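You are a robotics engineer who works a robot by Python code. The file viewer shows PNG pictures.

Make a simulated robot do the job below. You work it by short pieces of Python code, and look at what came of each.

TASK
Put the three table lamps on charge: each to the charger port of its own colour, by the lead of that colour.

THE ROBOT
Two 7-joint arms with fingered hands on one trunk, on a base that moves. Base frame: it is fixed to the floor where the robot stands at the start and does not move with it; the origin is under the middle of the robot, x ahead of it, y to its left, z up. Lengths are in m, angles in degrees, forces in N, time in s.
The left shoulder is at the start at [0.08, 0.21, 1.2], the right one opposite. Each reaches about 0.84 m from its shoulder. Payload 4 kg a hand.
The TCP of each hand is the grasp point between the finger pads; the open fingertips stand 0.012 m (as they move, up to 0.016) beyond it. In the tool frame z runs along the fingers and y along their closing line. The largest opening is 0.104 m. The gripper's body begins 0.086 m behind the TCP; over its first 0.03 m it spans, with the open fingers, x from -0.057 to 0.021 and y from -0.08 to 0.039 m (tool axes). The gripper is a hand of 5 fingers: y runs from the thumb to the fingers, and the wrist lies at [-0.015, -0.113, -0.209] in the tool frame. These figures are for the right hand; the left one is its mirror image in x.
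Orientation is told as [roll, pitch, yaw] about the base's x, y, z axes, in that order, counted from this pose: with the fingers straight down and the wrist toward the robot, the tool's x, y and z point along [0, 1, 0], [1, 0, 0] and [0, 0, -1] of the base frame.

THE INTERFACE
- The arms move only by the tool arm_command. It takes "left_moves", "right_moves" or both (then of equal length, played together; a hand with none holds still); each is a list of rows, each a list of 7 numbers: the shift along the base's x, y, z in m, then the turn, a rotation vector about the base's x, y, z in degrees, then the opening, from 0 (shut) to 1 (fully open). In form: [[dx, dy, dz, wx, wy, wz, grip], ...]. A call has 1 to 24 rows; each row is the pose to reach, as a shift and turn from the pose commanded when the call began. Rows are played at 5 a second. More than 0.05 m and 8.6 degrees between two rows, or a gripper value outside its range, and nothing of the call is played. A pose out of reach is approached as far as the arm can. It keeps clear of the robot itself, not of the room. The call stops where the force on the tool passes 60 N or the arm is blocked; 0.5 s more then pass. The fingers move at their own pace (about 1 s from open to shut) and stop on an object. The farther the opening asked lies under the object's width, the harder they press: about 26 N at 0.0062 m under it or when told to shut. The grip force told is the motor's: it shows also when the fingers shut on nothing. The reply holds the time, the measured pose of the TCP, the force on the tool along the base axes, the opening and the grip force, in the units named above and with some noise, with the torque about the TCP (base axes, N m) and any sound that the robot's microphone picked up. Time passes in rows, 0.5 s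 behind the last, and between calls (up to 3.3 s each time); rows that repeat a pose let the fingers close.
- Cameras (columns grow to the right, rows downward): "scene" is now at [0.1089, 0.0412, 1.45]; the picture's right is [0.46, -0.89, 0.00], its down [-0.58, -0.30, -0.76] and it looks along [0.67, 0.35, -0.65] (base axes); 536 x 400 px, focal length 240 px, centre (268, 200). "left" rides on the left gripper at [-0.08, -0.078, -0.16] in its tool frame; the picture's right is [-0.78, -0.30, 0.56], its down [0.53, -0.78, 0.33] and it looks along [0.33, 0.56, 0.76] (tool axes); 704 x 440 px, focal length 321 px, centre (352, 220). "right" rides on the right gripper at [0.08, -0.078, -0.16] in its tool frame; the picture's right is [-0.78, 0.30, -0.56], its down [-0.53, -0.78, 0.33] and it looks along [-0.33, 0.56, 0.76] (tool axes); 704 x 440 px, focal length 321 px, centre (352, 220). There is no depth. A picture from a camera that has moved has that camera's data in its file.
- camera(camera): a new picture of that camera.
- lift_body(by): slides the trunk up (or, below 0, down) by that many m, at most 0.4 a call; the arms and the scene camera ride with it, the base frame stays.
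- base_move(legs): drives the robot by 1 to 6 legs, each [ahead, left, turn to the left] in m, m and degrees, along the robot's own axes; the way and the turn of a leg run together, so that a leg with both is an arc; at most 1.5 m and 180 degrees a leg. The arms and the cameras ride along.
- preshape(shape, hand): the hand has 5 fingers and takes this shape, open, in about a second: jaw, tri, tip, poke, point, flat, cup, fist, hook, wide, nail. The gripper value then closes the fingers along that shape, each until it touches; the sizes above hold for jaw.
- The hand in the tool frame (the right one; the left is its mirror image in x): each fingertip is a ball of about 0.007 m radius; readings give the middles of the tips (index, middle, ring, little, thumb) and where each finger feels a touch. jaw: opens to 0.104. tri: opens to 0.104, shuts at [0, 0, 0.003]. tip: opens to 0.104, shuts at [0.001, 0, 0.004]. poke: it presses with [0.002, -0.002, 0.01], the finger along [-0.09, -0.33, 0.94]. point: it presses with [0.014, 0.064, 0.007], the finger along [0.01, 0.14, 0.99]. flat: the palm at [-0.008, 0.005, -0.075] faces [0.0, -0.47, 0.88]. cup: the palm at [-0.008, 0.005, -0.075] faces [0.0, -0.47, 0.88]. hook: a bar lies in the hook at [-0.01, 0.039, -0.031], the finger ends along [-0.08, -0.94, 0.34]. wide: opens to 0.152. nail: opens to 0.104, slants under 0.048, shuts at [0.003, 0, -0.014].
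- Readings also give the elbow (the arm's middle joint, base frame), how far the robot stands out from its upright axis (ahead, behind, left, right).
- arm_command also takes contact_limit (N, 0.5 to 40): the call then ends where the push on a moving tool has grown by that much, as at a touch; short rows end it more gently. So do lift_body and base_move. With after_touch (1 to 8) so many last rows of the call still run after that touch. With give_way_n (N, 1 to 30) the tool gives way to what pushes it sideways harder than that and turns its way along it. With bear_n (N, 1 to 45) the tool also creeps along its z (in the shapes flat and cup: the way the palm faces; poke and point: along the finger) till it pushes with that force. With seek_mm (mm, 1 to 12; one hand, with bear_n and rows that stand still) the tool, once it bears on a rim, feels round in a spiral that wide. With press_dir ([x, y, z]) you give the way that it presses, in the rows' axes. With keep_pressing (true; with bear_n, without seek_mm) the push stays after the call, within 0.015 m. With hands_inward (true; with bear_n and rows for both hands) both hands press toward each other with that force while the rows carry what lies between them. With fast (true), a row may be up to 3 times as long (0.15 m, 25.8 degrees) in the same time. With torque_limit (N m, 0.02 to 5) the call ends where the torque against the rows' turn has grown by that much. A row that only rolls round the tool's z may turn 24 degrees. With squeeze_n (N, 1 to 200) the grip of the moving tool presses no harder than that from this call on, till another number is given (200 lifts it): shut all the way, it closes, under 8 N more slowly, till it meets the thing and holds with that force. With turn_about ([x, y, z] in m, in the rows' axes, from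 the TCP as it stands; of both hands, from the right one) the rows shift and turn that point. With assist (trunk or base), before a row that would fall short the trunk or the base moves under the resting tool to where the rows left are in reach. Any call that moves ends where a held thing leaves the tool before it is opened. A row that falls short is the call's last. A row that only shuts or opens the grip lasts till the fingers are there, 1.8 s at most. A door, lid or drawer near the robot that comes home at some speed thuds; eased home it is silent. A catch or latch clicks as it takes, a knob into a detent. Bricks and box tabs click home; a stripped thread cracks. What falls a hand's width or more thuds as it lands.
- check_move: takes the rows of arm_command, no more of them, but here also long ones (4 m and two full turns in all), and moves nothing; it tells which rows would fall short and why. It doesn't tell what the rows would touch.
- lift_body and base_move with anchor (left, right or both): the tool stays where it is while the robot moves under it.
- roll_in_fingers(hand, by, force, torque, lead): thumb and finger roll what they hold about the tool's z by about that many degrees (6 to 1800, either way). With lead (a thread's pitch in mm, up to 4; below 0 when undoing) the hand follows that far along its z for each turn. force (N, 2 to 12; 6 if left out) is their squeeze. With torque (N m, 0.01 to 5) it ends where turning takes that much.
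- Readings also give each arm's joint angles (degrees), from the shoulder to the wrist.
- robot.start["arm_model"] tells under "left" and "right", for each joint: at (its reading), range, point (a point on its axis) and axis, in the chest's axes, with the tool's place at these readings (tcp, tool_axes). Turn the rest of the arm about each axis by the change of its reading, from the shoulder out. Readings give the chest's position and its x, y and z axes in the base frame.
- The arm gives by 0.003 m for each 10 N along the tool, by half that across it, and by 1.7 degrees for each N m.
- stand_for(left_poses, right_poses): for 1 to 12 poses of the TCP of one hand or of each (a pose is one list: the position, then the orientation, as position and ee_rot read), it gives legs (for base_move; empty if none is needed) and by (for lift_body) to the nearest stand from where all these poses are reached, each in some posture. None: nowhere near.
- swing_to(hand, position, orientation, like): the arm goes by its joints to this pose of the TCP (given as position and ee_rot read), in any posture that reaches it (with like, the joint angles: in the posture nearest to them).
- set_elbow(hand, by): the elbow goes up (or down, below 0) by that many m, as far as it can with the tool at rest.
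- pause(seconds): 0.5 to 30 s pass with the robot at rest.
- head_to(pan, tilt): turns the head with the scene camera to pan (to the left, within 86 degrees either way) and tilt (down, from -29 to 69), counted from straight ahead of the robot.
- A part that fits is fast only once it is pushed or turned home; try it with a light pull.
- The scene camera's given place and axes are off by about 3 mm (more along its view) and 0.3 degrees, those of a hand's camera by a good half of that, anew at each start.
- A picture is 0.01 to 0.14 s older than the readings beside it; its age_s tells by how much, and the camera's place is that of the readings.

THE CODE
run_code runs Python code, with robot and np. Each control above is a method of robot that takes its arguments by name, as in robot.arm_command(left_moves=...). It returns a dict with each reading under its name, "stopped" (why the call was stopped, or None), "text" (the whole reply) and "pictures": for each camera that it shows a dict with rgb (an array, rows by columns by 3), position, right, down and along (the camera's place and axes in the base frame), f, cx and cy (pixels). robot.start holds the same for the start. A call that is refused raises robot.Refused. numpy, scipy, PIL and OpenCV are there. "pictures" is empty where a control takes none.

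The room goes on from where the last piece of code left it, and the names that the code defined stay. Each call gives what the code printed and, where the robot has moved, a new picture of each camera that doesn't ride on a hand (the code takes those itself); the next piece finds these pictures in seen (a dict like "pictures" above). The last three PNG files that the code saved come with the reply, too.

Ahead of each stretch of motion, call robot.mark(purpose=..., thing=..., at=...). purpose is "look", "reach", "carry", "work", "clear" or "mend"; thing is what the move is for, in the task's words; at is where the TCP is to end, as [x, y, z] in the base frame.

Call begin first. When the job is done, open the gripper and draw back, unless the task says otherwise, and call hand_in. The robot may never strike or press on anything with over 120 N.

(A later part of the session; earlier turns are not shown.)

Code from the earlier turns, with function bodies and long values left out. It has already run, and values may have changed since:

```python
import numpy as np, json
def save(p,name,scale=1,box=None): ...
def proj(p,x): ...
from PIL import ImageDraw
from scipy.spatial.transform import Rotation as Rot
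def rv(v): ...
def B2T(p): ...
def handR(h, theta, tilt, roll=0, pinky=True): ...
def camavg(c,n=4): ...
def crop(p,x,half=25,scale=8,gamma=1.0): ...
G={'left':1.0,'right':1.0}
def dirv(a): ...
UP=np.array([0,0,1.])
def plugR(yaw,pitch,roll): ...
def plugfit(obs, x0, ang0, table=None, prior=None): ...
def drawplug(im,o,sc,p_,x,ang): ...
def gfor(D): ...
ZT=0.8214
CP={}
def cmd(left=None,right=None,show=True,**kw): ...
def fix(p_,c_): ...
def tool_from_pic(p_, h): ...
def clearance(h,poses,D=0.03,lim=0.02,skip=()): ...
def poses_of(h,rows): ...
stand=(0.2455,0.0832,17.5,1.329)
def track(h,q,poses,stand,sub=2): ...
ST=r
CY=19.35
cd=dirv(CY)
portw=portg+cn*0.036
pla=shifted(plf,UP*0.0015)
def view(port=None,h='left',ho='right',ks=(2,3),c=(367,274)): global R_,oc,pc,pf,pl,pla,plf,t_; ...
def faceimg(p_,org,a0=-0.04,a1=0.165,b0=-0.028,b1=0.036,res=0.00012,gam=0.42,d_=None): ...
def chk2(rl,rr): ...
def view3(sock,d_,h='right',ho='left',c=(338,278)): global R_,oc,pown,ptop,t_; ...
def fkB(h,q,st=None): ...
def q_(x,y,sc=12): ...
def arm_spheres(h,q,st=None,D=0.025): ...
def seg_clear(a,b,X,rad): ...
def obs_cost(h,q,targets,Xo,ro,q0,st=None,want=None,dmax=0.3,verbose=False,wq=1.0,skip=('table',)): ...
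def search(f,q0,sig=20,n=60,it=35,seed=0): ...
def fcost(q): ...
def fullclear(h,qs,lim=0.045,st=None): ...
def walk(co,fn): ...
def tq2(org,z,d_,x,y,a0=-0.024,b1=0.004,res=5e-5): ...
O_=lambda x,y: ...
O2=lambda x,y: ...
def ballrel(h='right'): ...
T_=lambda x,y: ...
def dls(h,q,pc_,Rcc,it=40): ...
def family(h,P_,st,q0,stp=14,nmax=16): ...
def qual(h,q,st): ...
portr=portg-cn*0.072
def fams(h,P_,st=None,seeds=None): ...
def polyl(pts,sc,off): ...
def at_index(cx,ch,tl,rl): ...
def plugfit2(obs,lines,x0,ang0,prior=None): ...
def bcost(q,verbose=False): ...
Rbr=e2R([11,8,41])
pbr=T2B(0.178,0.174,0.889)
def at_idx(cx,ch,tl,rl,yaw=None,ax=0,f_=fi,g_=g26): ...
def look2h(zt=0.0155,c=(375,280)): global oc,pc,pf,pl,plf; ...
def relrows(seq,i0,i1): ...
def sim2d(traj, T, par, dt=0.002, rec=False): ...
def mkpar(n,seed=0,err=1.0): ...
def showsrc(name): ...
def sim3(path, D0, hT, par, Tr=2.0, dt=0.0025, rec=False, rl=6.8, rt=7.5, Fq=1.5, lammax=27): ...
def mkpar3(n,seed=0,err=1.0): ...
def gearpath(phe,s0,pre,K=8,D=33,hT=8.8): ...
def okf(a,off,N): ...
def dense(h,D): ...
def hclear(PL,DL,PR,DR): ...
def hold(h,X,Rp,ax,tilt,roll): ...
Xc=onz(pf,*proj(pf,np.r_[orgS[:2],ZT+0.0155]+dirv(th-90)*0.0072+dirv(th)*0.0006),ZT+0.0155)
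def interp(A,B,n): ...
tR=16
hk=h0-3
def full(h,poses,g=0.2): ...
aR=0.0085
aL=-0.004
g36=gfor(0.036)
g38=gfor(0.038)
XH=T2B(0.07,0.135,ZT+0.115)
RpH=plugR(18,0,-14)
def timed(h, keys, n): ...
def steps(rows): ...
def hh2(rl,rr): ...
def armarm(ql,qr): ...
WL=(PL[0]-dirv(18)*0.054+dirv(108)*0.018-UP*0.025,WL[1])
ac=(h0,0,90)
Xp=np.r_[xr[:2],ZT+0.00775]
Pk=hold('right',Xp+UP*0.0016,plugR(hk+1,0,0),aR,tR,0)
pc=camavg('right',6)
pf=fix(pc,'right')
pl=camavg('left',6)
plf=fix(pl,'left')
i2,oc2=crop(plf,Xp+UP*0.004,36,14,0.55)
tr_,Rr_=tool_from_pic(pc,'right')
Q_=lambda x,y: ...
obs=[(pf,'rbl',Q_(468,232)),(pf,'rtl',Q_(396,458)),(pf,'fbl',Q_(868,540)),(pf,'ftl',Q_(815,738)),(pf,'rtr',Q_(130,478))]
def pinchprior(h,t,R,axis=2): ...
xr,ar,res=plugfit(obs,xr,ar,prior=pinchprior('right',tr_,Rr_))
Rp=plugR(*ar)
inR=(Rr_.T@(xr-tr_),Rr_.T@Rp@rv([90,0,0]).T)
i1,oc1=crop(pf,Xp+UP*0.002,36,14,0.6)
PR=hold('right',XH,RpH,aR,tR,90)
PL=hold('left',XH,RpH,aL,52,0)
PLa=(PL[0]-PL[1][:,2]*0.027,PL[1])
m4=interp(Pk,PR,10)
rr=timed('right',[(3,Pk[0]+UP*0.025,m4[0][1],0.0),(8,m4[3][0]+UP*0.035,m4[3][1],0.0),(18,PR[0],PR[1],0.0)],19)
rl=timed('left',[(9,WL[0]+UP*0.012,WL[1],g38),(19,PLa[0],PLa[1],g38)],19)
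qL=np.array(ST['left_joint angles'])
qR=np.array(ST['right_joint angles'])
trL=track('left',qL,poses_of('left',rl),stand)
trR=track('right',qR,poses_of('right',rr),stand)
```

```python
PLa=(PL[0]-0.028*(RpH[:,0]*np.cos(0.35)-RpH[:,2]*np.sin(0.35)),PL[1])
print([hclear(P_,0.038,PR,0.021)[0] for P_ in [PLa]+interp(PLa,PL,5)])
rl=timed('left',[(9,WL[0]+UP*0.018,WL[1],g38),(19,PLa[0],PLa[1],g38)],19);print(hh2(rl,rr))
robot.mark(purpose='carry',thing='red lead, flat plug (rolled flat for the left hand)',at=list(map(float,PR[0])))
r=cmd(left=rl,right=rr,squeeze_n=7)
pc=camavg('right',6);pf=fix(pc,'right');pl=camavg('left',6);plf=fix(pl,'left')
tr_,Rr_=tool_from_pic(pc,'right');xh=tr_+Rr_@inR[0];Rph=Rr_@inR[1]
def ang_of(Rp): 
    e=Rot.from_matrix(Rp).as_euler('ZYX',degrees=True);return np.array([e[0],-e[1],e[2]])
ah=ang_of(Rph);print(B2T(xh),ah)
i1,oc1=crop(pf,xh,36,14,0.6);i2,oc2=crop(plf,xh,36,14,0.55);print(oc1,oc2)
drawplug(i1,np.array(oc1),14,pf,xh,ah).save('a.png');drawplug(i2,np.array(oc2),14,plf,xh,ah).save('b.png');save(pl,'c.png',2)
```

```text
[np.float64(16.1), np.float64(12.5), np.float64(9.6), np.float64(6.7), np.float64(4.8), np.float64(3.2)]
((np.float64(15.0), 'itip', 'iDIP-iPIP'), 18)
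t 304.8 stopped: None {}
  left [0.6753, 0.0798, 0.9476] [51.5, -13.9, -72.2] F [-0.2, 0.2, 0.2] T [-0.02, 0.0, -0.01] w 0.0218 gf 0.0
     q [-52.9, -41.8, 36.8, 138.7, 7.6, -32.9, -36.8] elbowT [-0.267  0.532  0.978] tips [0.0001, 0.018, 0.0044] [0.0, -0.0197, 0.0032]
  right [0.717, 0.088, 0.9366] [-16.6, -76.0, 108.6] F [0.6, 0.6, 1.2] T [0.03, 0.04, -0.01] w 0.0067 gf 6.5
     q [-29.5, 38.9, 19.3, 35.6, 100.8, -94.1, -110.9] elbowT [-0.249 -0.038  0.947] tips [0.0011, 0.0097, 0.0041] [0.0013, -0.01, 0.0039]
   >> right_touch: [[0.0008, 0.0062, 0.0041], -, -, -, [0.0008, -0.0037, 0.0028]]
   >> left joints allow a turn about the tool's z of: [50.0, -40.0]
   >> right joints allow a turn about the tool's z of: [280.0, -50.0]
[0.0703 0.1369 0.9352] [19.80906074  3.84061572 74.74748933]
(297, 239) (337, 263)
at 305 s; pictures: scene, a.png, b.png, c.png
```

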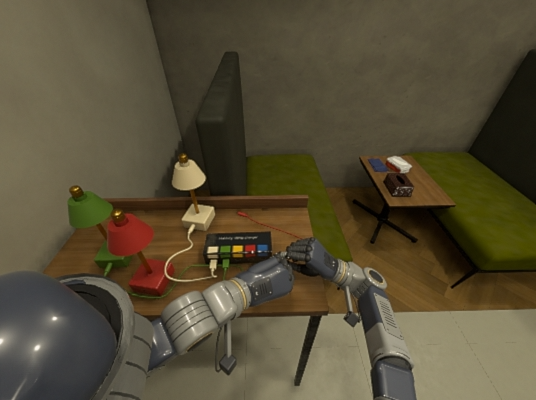

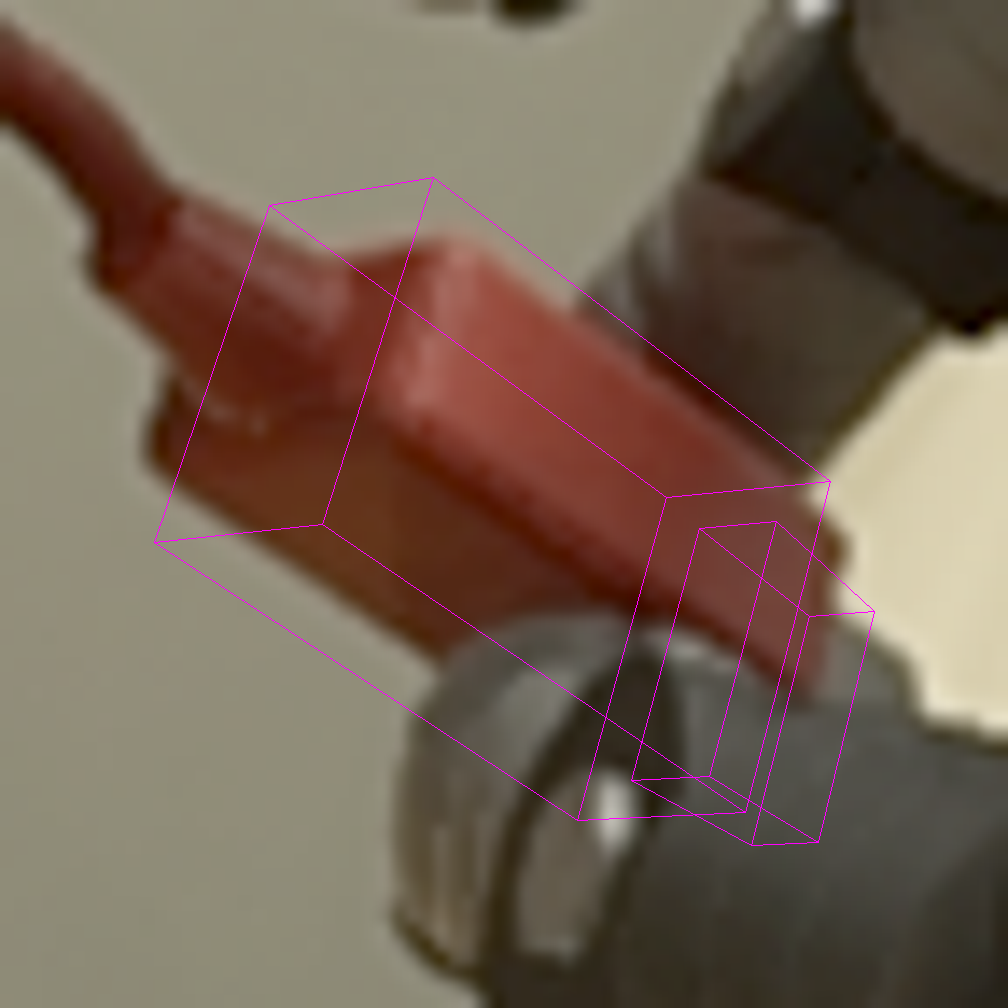

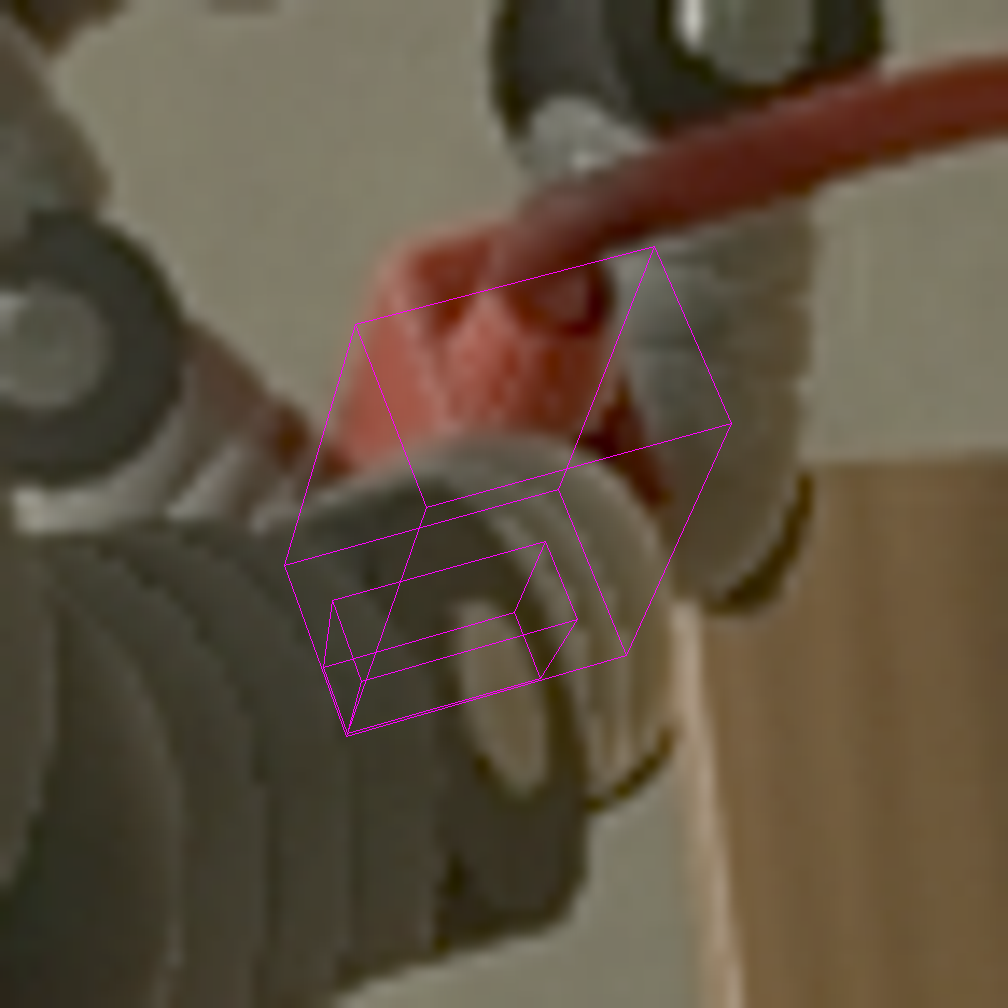

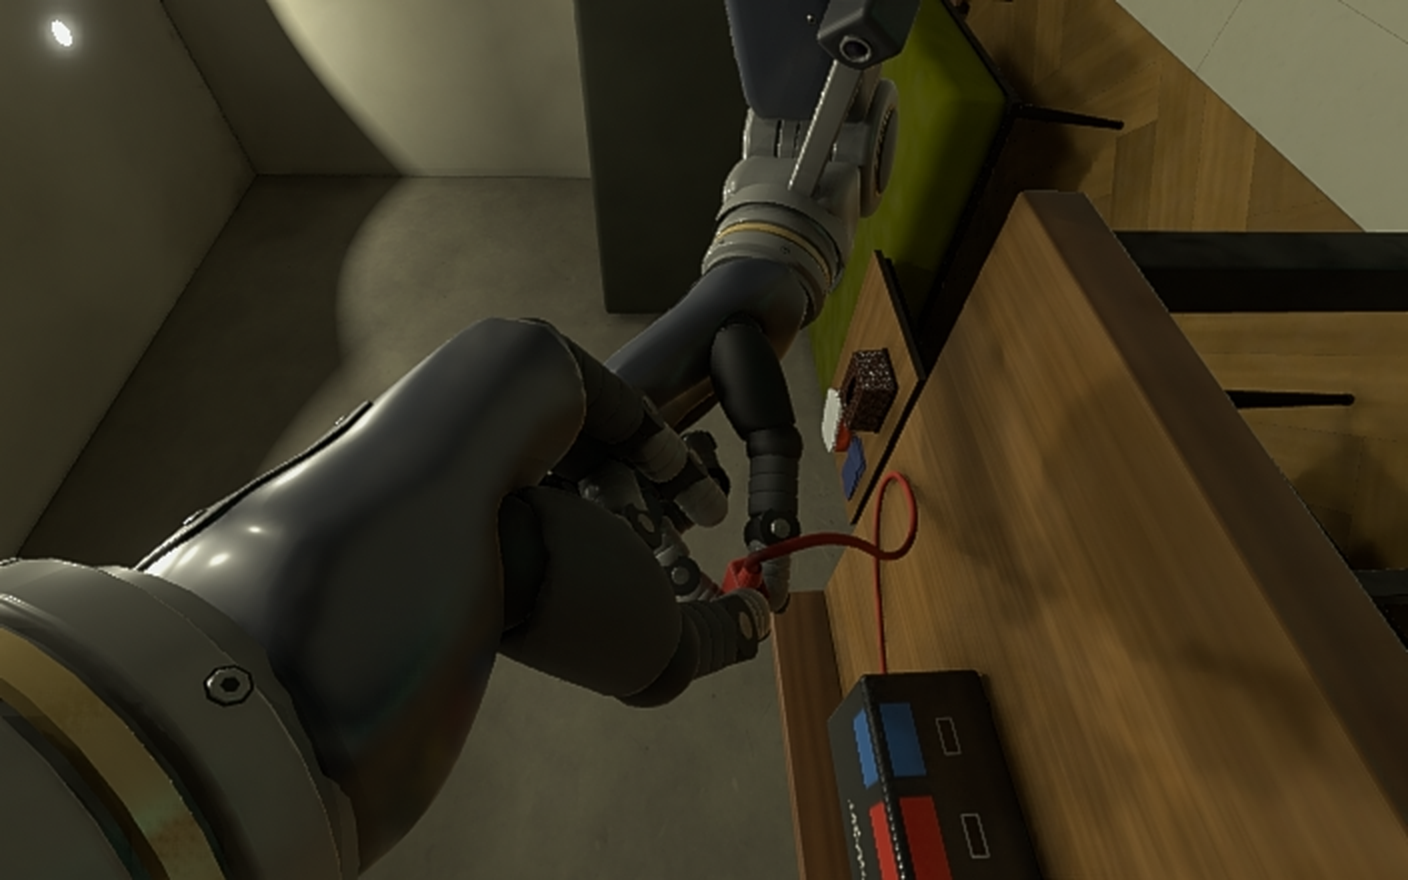

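```python
Rph=Rr_@inR[1]@rv([-90,0,0]);ah=ang_of(Rph);print(ah)
tl_,Rl_=tool_from_pic(pl,'left');print(tl_,CP['left'][0],tr_,CP['right'][0])
def drawball(im,o,sc,p_,Xb,rad,col=(0,255,0)):
    d_=ImageDraw.Draw(im);u=(proj(p_,Xb)-np.array(o))*sc;dd=np.array(Xb)-np.array(p_['position']);rp=rad*p_['f']/(dd@np.array(p_['along']))*sc
    d_.ellipse([u[0]-rp,u[1]-rp,u[0]+rp,u[1]+rp],outline=col);d_.ellipse([u[0]-2,u[1]-2,u[0]+2,u[1]+2],outline=col);return im
BL=[tl_+Rl_@np.array(ST['left_fingertips'][k]) for k in (0,4)];BR=[tr_+Rr_@np.array(ST['right_fingertips'][k]) for k in (0,4)]
i1,oc1=crop(pf,xh-Rph[:,0]*0.015,60,9,0.6);i2,oc2=crop(plf,xh,32,16,0.55);print(oc1,oc2)
drawplug(i1,np.array(oc1),9,pf,xh,ah);drawplug(i2,np.array(oc2),16,plf,xh,ah)
for b_ in BL+BR: drawball(i1,oc1,9,pf,b_,0.007);drawball(i2,oc2,16,plf,b_,0.007)
i1.save('a.png');i2.save('b.png')
print([(Rph.T@(b_-xh)*1e3).round(1) for b_ in BL])
```

```text
[ 19.80906074   3.84061572 -15.25251067]
[0.67590994 0.07861123 0.9477894 ] [0.67592322 0.07929996 0.94774701] [0.71669678 0.08696469 0.93737675] [0.71633754 0.08612224 0.93719067]
(256, 203) (341, 267)
[array([-29.7, -20.6,  11.3]), array([-29.9,  17. ,  12.9])]
at 305 s; pictures: a.png, b.png
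```

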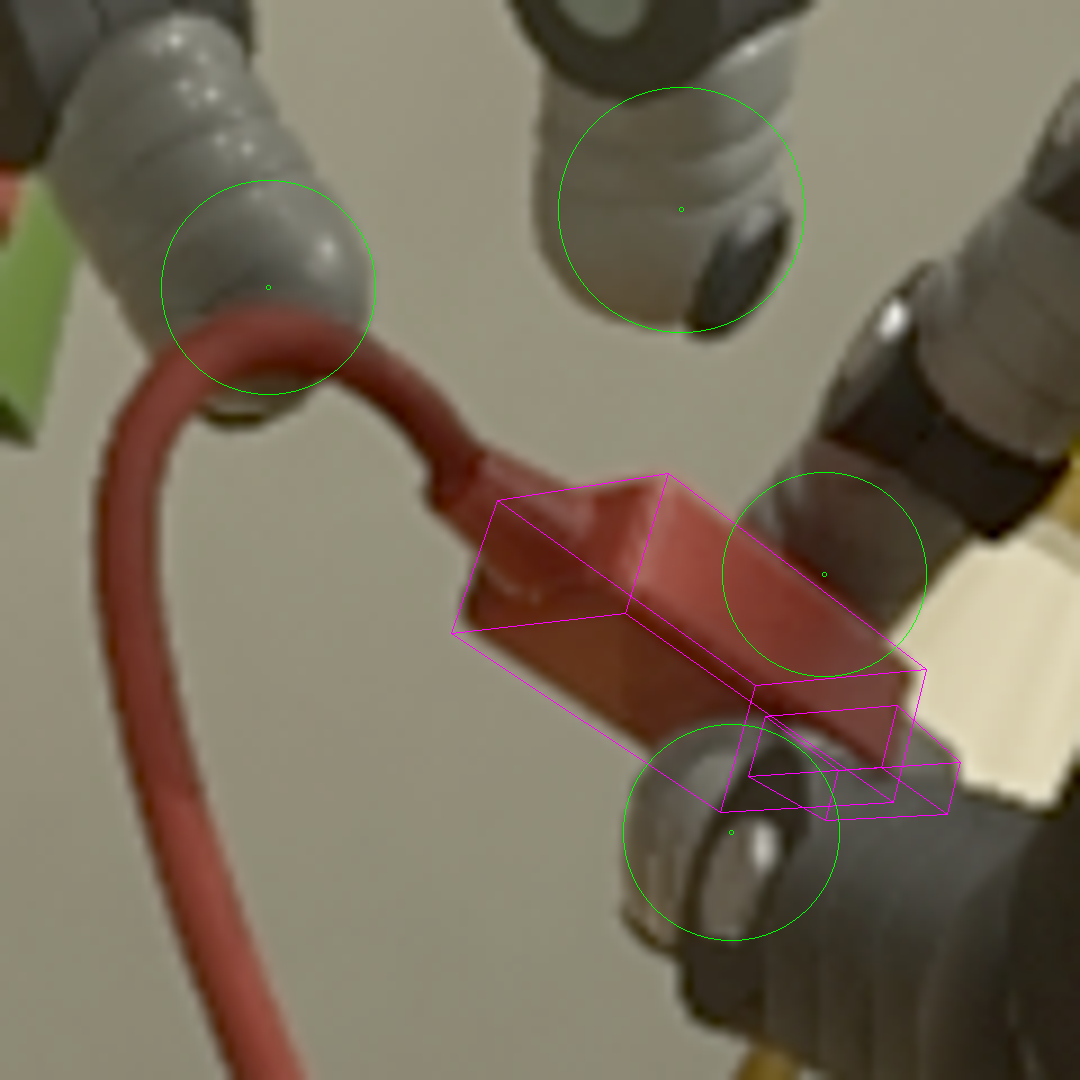

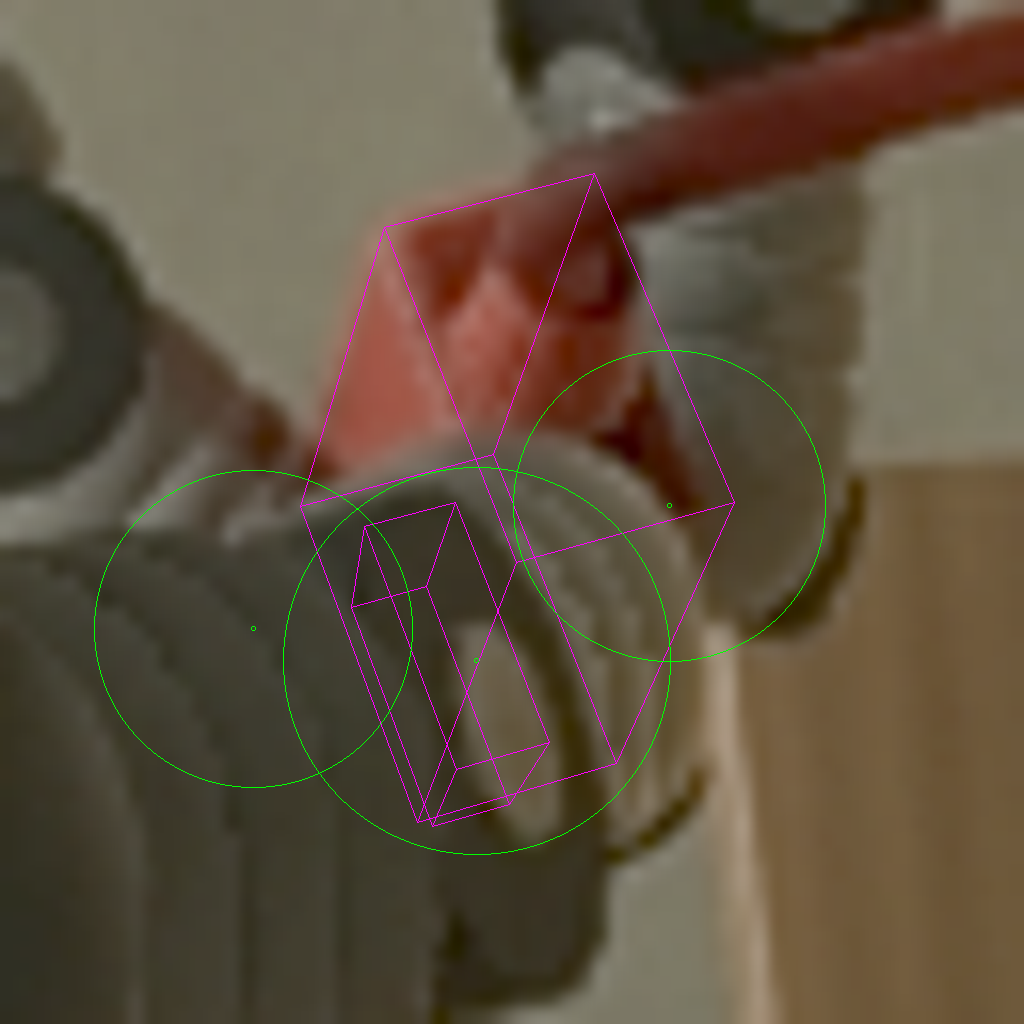

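```python
Rph2=plugR(19.5,2,-14.5);PL=hold('left',xh,Rph2,-0.0036,52,0)
CP['left']=(tl_.copy(),CP['left'][1])
rl=timed('left',[(6,PL[0],PL[1],gfor(0.0345))],6)
print([hclear(P_,0.036,(tr_,Rr_),0.021)[0] for P_ in poses_of('left',rl)],np.round(rl[-1],4))
robot.mark(purpose='reach',thing='red lead, flat plug (narrow sides)',at=list(map(float,PL[0])))
r=cmd(left=rl)
def both(xg,ag):
    global pc,pf,pl,plf,tr_,Rr_,tl_,Rl_,BL,BR,oc1,oc2
    pc=camavg('right',6);pf=fix(pc,'right');pl=camavg('left',6);plf=fix(pl,'left');tr_,Rr_=tool_from_pic(pc,'right');tl_,Rl_=tool_from_pic(pl,'left')
    if xg is None: xg=tr_+Rr_@inR[0];ag=ang_of(Rr_@inR[1]@rv([-90,0,0]))
    BL=[tl_+Rl_@np.array(ST['left_fingertips'][k]) for k in (0,4)];BR=[tr_+Rr_@np.array(ST['right_fingertips'][k]) for k in (0,4)]
    i1,oc1=crop(pf,xg,42,12,0.6);i2,oc2=crop(plf,xg,32,16,0.55);print(oc1,oc2)
    drawplug(i1,np.array(oc1),12,pf,xg,ag);drawplug(i2,np.array(oc2),16,plf,xg,ag)
    for b_ in BL: drawball(i1,oc1,12,pf,b_,0.007);drawball(i2,oc2,16,plf,b_,0.007)
    i1.save('a.png');i2.save('b.png');print([(plugR(*ag).T@(b_-xg)*1e3).round(1) for b_ in BL]);return xg,ag
xh,ah=both(None,None)
```

```text
[np.float64(15.6), np.float64(12.3), np.float64(8.5), np.float64(5.5), np.float64(3.2), np.float64(1.5)] [ 0.0258  0.0085 -0.0108  0.1695 -2.0546  1.4911  0.1875]
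t 306.3 stopped: None {}
  left [0.7019, 0.0876, 0.9382] [54.2, -14.7, -71.0] F [-0.2, 0.0, 0.0] T [-0.02, -0.02, -0.04] w 0.0198 gf 0.0
     q [-54.1, -38.9, 39.5, 133.5, 7.2, -29.4, -38.1] elbowT [-0.265  0.519  0.968] tips [0.0004, 0.0169, 0.0043] [0.0005, -0.0178, 0.0028]
   >> right_touch: [[0.0005, 0.006, 0.0043], -, -, -, [0.0008, -0.0042, 0.0035]]
   >> left joints allow a turn about the tool's z of: [60.0, -40.0]
(291, 233) (327, 248)
[array([ -3.2, -15.6,  -0.8]), array([-4.3, 19.1,  0.7])]
at 306 s; pictures: scene, a.png, b.png
```

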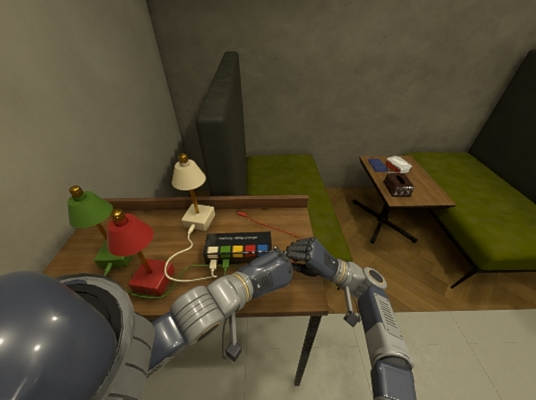

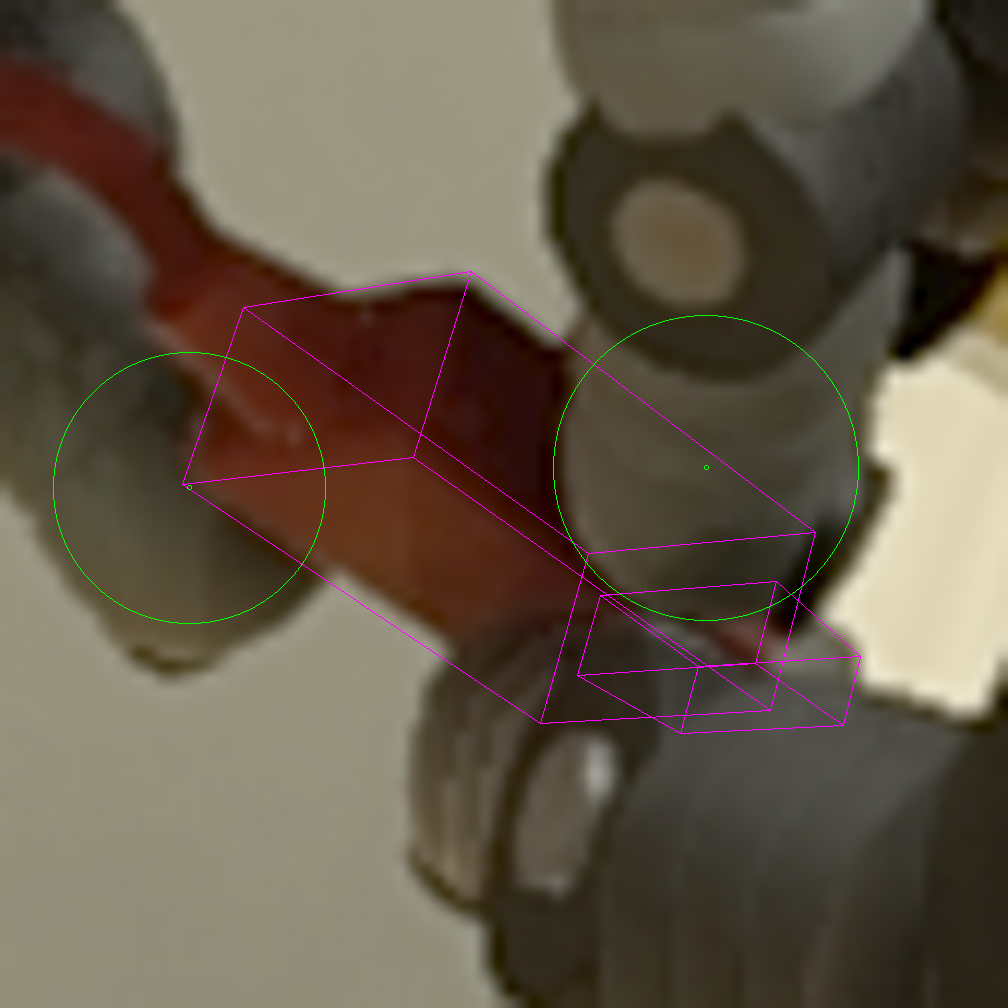

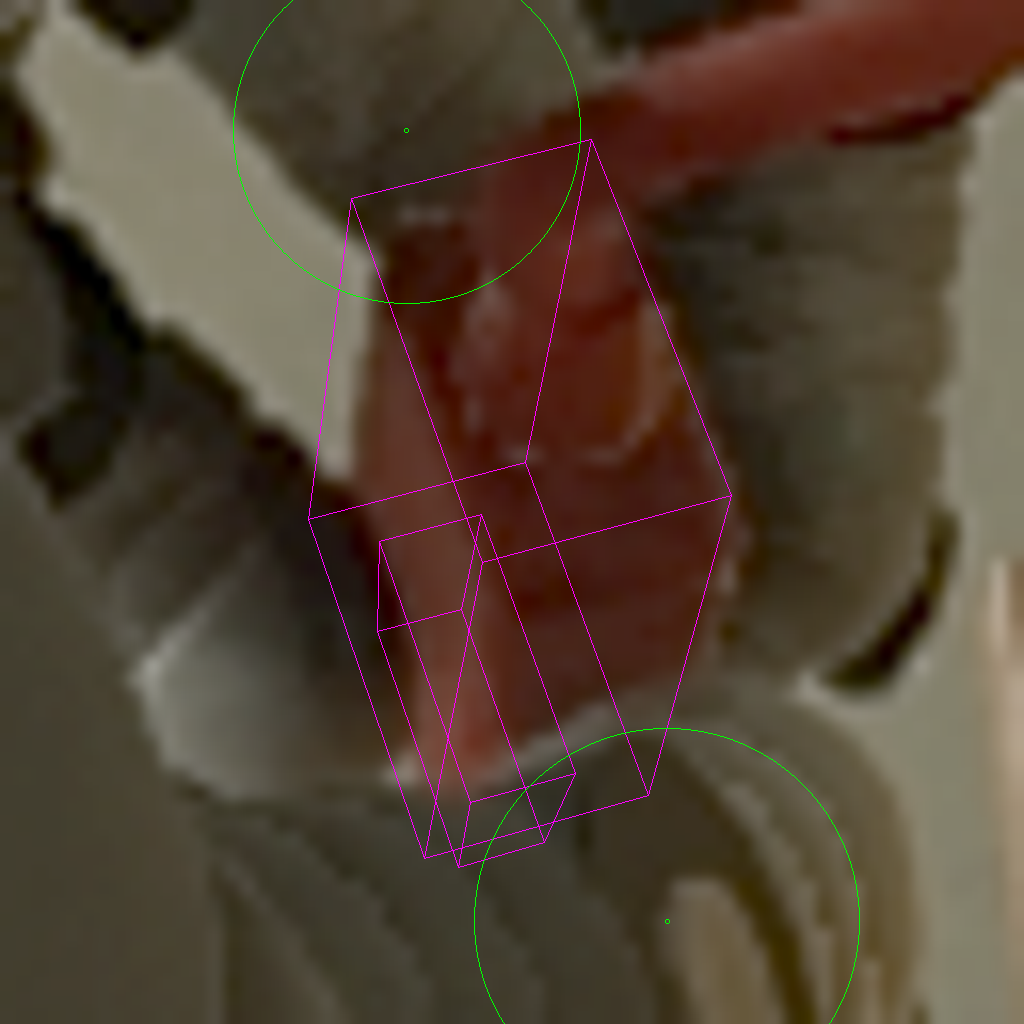

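```python
sh=-Rph2[:,1]*0.001-Rph2[:,2]*0.0003
robot.mark(purpose='reach',thing='red lead, flat plug (narrow sides)',at=list(map(float,CP['left'][0]+sh)))
r=cmd(left=[list(sh)+[0,0,0,G['left']],list(sh)+[0,0,0,0.0]],squeeze_n=5)
xh,ah=both(None,None)
```

```text
t 307.6 stopped: None {}
  left [0.702, 0.0871, 0.9382] [54.0, -14.6, -71.2] F [0.0, 0.8, 0.0] T [-0.01, 0.01, 0.0] w 0.0109 gf 5.0
     q [-54.2, -38.6, 39.5, 133.5, 7.1, -29.7, -38.1] elbowT [-0.263  0.516  0.966] tips [-0.0005, 0.0131, 0.0039] [-0.0001, -0.014, 0.0028]
   >> left_touch: [[-0.0016, 0.0087, 0.0037], -, -, -, [-0.0001, -0.0075, 0.0028]]
   >> right_touch: [[0.0013, 0.0061, 0.0041], -, -, -, [0.0005, -0.0044, 0.0021]]
   >> left joints allow a turn about the tool's z of: [50.0, -40.0]
(291, 233) (328, 251)
[array([ -4.1, -13.8,  -1.1]), array([-4.8, 13.3,  0.2])]
at 308 s; pictures: scene, a.png, b.png
```

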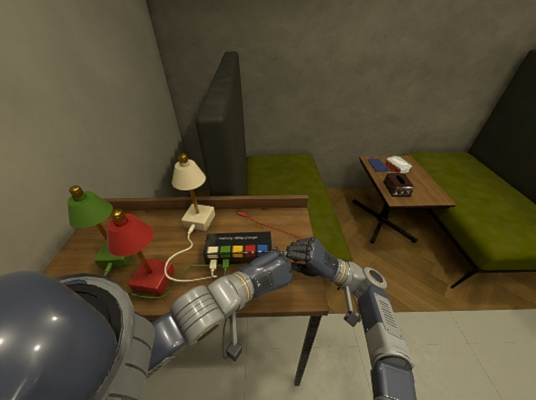

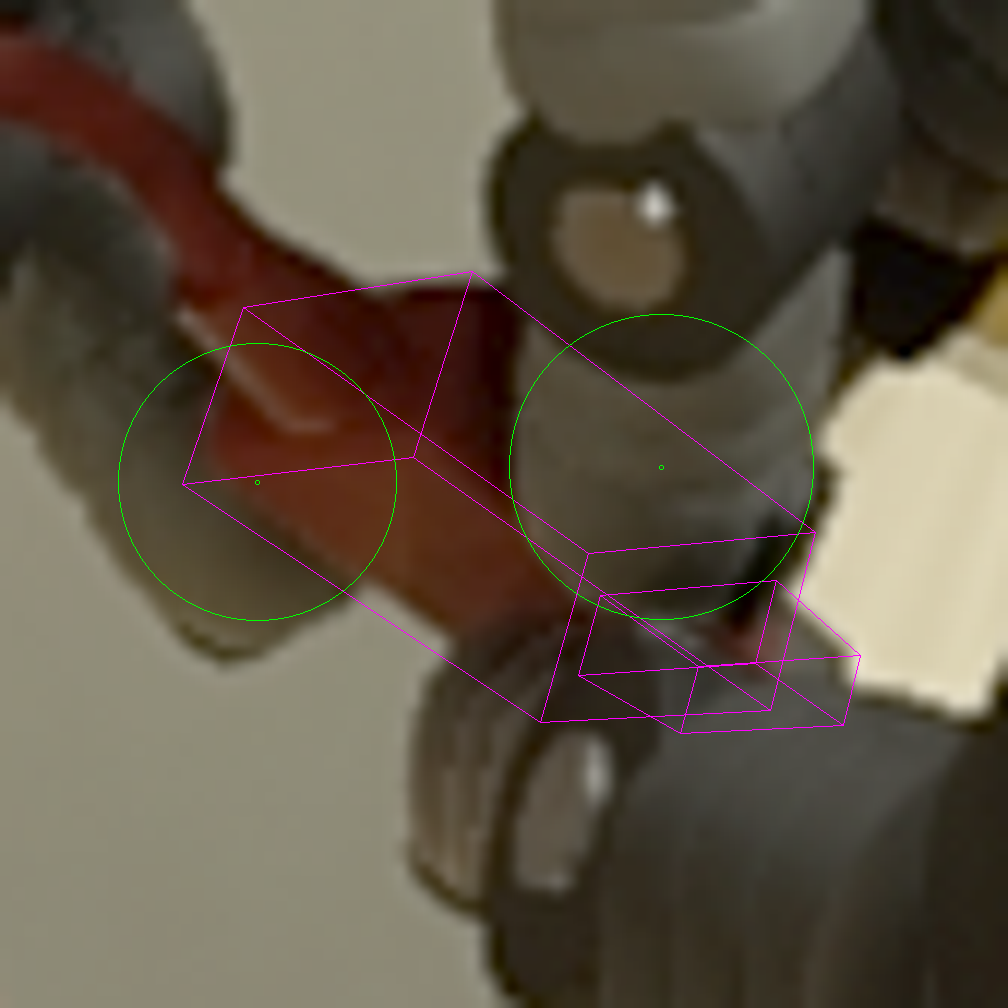

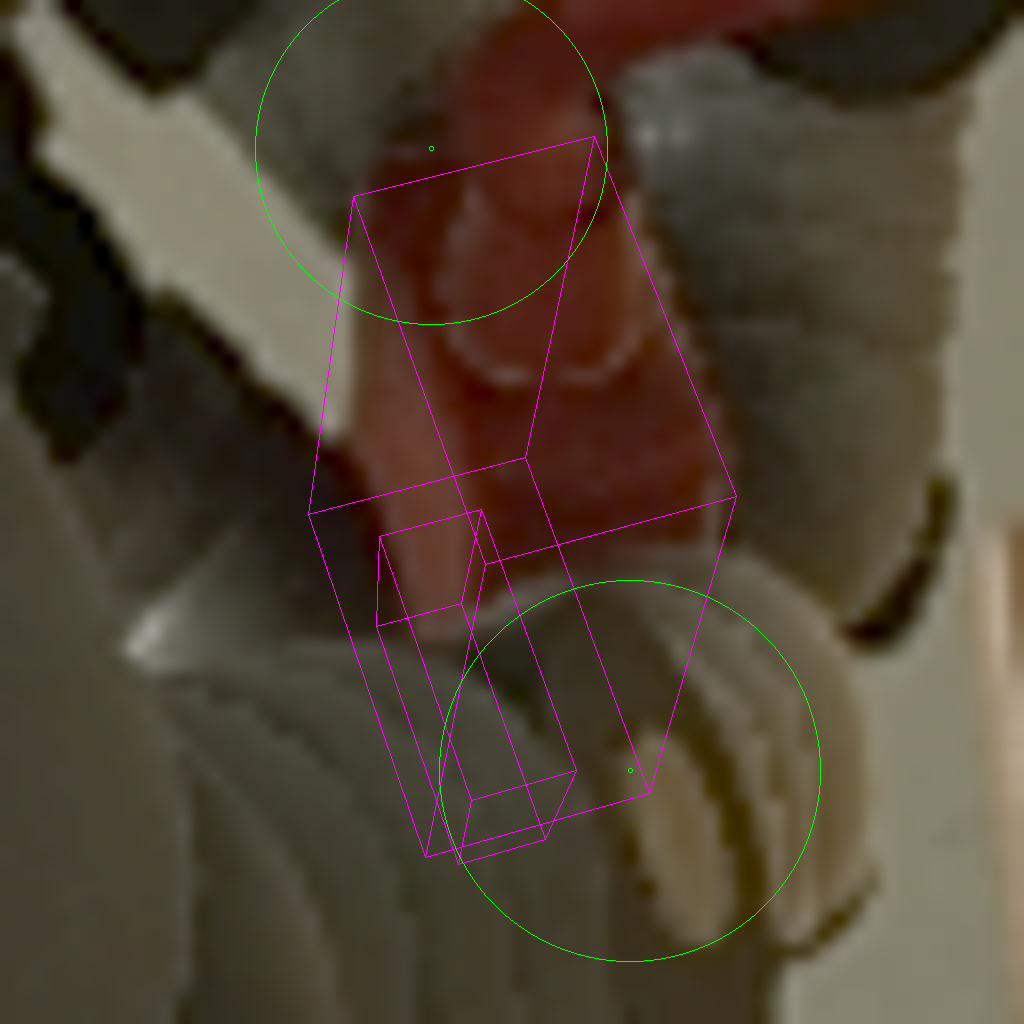

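```python
PRc=CP['right'];PLc=CP['left'];g35=gfor(0.035)
inL=(Rl_.T@(xh-tl_),Rl_.T@plugR(ah[0]-2,2,ah[2]))
Rgoal=plugR(CY,0,0);RLp=handR('left',CY,53,0);Xpre=portr-cd*(0.0215+0.014)+UP*0.001
PLp=(Xpre-RLp@inL[0],RLp)
HOV=(pbr+UP*0.025,Rbr);m5=interp(PRc,HOV,10);ax_=Rph2[:,0]
N=23
rr=timed('right',[(2,PRc[0],PRc[1],g35),(5,PRc[0]+ax_*0.028-PRc[1][:,2]*0.015,PRc[1],g35),(13,m5[4][0]+UP*0.03+ax_*0.02-dirv(108)*0.015,m5[4][1],0.1),(N,HOV[0],HOV[1],0.0)],N)
mL=interp(PLc,PLp,2)[0]
rl=timed('left',[(5,PLc[0],PLc[1],0.0),(13,mL[0]-cd*0.008+UP*0.005,mL[1],0.0),(N,PLp[0],PLp[1],0.0)],N)
print(steps(rl),steps(rr));print([hclear(a,0.027,b,max(0.021,wr[6]*0.104+0.015))[0] for a,b,wr in zip(poses_of('left',rl),poses_of('right',rr),rr)])
print(clearance('left',poses_of('left',rl),0.027,0.03),clearance('right',poses_of('right',rr),0.03,0.04))
print(chk2(rl,rr))
qL=np.array(ST['left_joint angles']);qR=np.array(ST['right_joint angles'])
trL=track('left',qL,poses_of('left',rl),stand);print(trL[-1],fullclear('left',[t[0] for t in trL],0.06))
trR=track('right',qR,poses_of('right',rr),stand);print(trR[-1],fullclear('right',[t[0] for t in trR],0.06),[int(t[0][3]) for t in trR])
```

```text
(np.float64(0.009), np.float64(1.2)) (np.float64(0.012), np.float64(7.9))
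[np.float64(2.3), np.float64(6.5), np.float64(8.3), np.float64(15.1), np.float64(22.7), np.float64(27.2), np.float64(30.8), np.float64(34.8), np.float64(39.8), np.float64(46.3), np.float64(53.9), np.float64(59.2), np.float64(60.9), np.float64(61.9), np.float64(61.9), np.float64(62.0), np.float64(62.2), np.float64(62.1), np.float64(61.6), np.float64(61.3), np.float64(60.9), np.float64(60.5), np.float64(60.4)]
{'table': (0.023, 'iDIP', 22)} {'charger': (0.024, 'itip', 22)}
every row is in reach
left 
(array([-63., -48.,  48., 120.,  13., -25., -43.]), array([-0.24 ,  0.554,  0.998]), 0.0) {'charger': (0.027, 5, 22), 'table': (0.015, 5, 20)}
(array([-39.,  69., -10.,  30.,  22., -71.,  -4.]), array([-0.158,  0.003,  1.064]), 0.0001) {'table': (0.049, 22, 0), 'charger': (0.023, 0, 22)} [35, 35, 33, 28, 24, 24, 30, 38, 46, 53, 58, 62, 63, 63, 63, 61, 57, 53, 47, 42, 36, 32, 30]
at 308 s; pictures: scene
```

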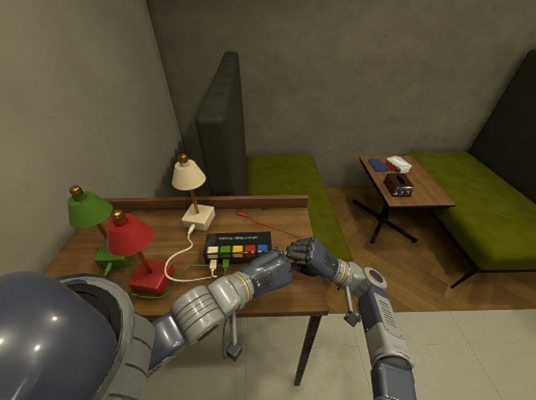

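```python
robot.mark(purpose='carry',thing='red lead, flat plug (to the red port)',at=list(map(float,PLp[0])))
r=cmd(left=rl,right=rr)
view(portr,'left','right',ks=(1,3))
save(pc,'b.png',2);faceimg(pla,portw).save('c.png')
```

```text
t 313.3 stopped: None {}
  left [0.7173, 0.1655, 0.8484] [52.9, -0.5, -71.1] F [0.1, 0.0, 0.4] T [-0.03, -0.01, 0.0] w 0.0104 gf 4.9
     q [-61.8, -48.7, 46.5, 120.3, 13.0, -23.4, -42.3] elbowT [-0.24   0.559  1.002] tips [-0.0003, 0.0138, 0.0039] [-0.0001, -0.014, 0.0028]
  right [0.7994, 0.1571, 0.9138] [10.9, 7.9, 41.2] F [-0.4, 0.7, 0.7] T [-0.01, -0.04, 0.03] w 0.0003 gf 7.4
     q [-39.8, 68.0, -9.6, 32.3, 21.8, -71.7, -3.6] elbowT [-0.158  0.003  1.061] tips [0.0018, 0.0053, 0.0039] [-0.0001, -0.0045, 0.0035]
   >> left_touch: [[-0.0019, 0.0095, 0.0042], -, -, -, [0.0, -0.008, 0.0038]]
   >> left joints allow a turn about the tool's z of: [70.0, -60.0]
   >> right joints allow a turn about the tool's z of: [50.0, -30.0]
[(array([ 1.14, -2.07]), np.float64(24.3)), (array([1.17, 4.55]), np.float64(3.1))]
(343, 250)
at 313 s; pictures: scene, a.png, b.png, c.png
```

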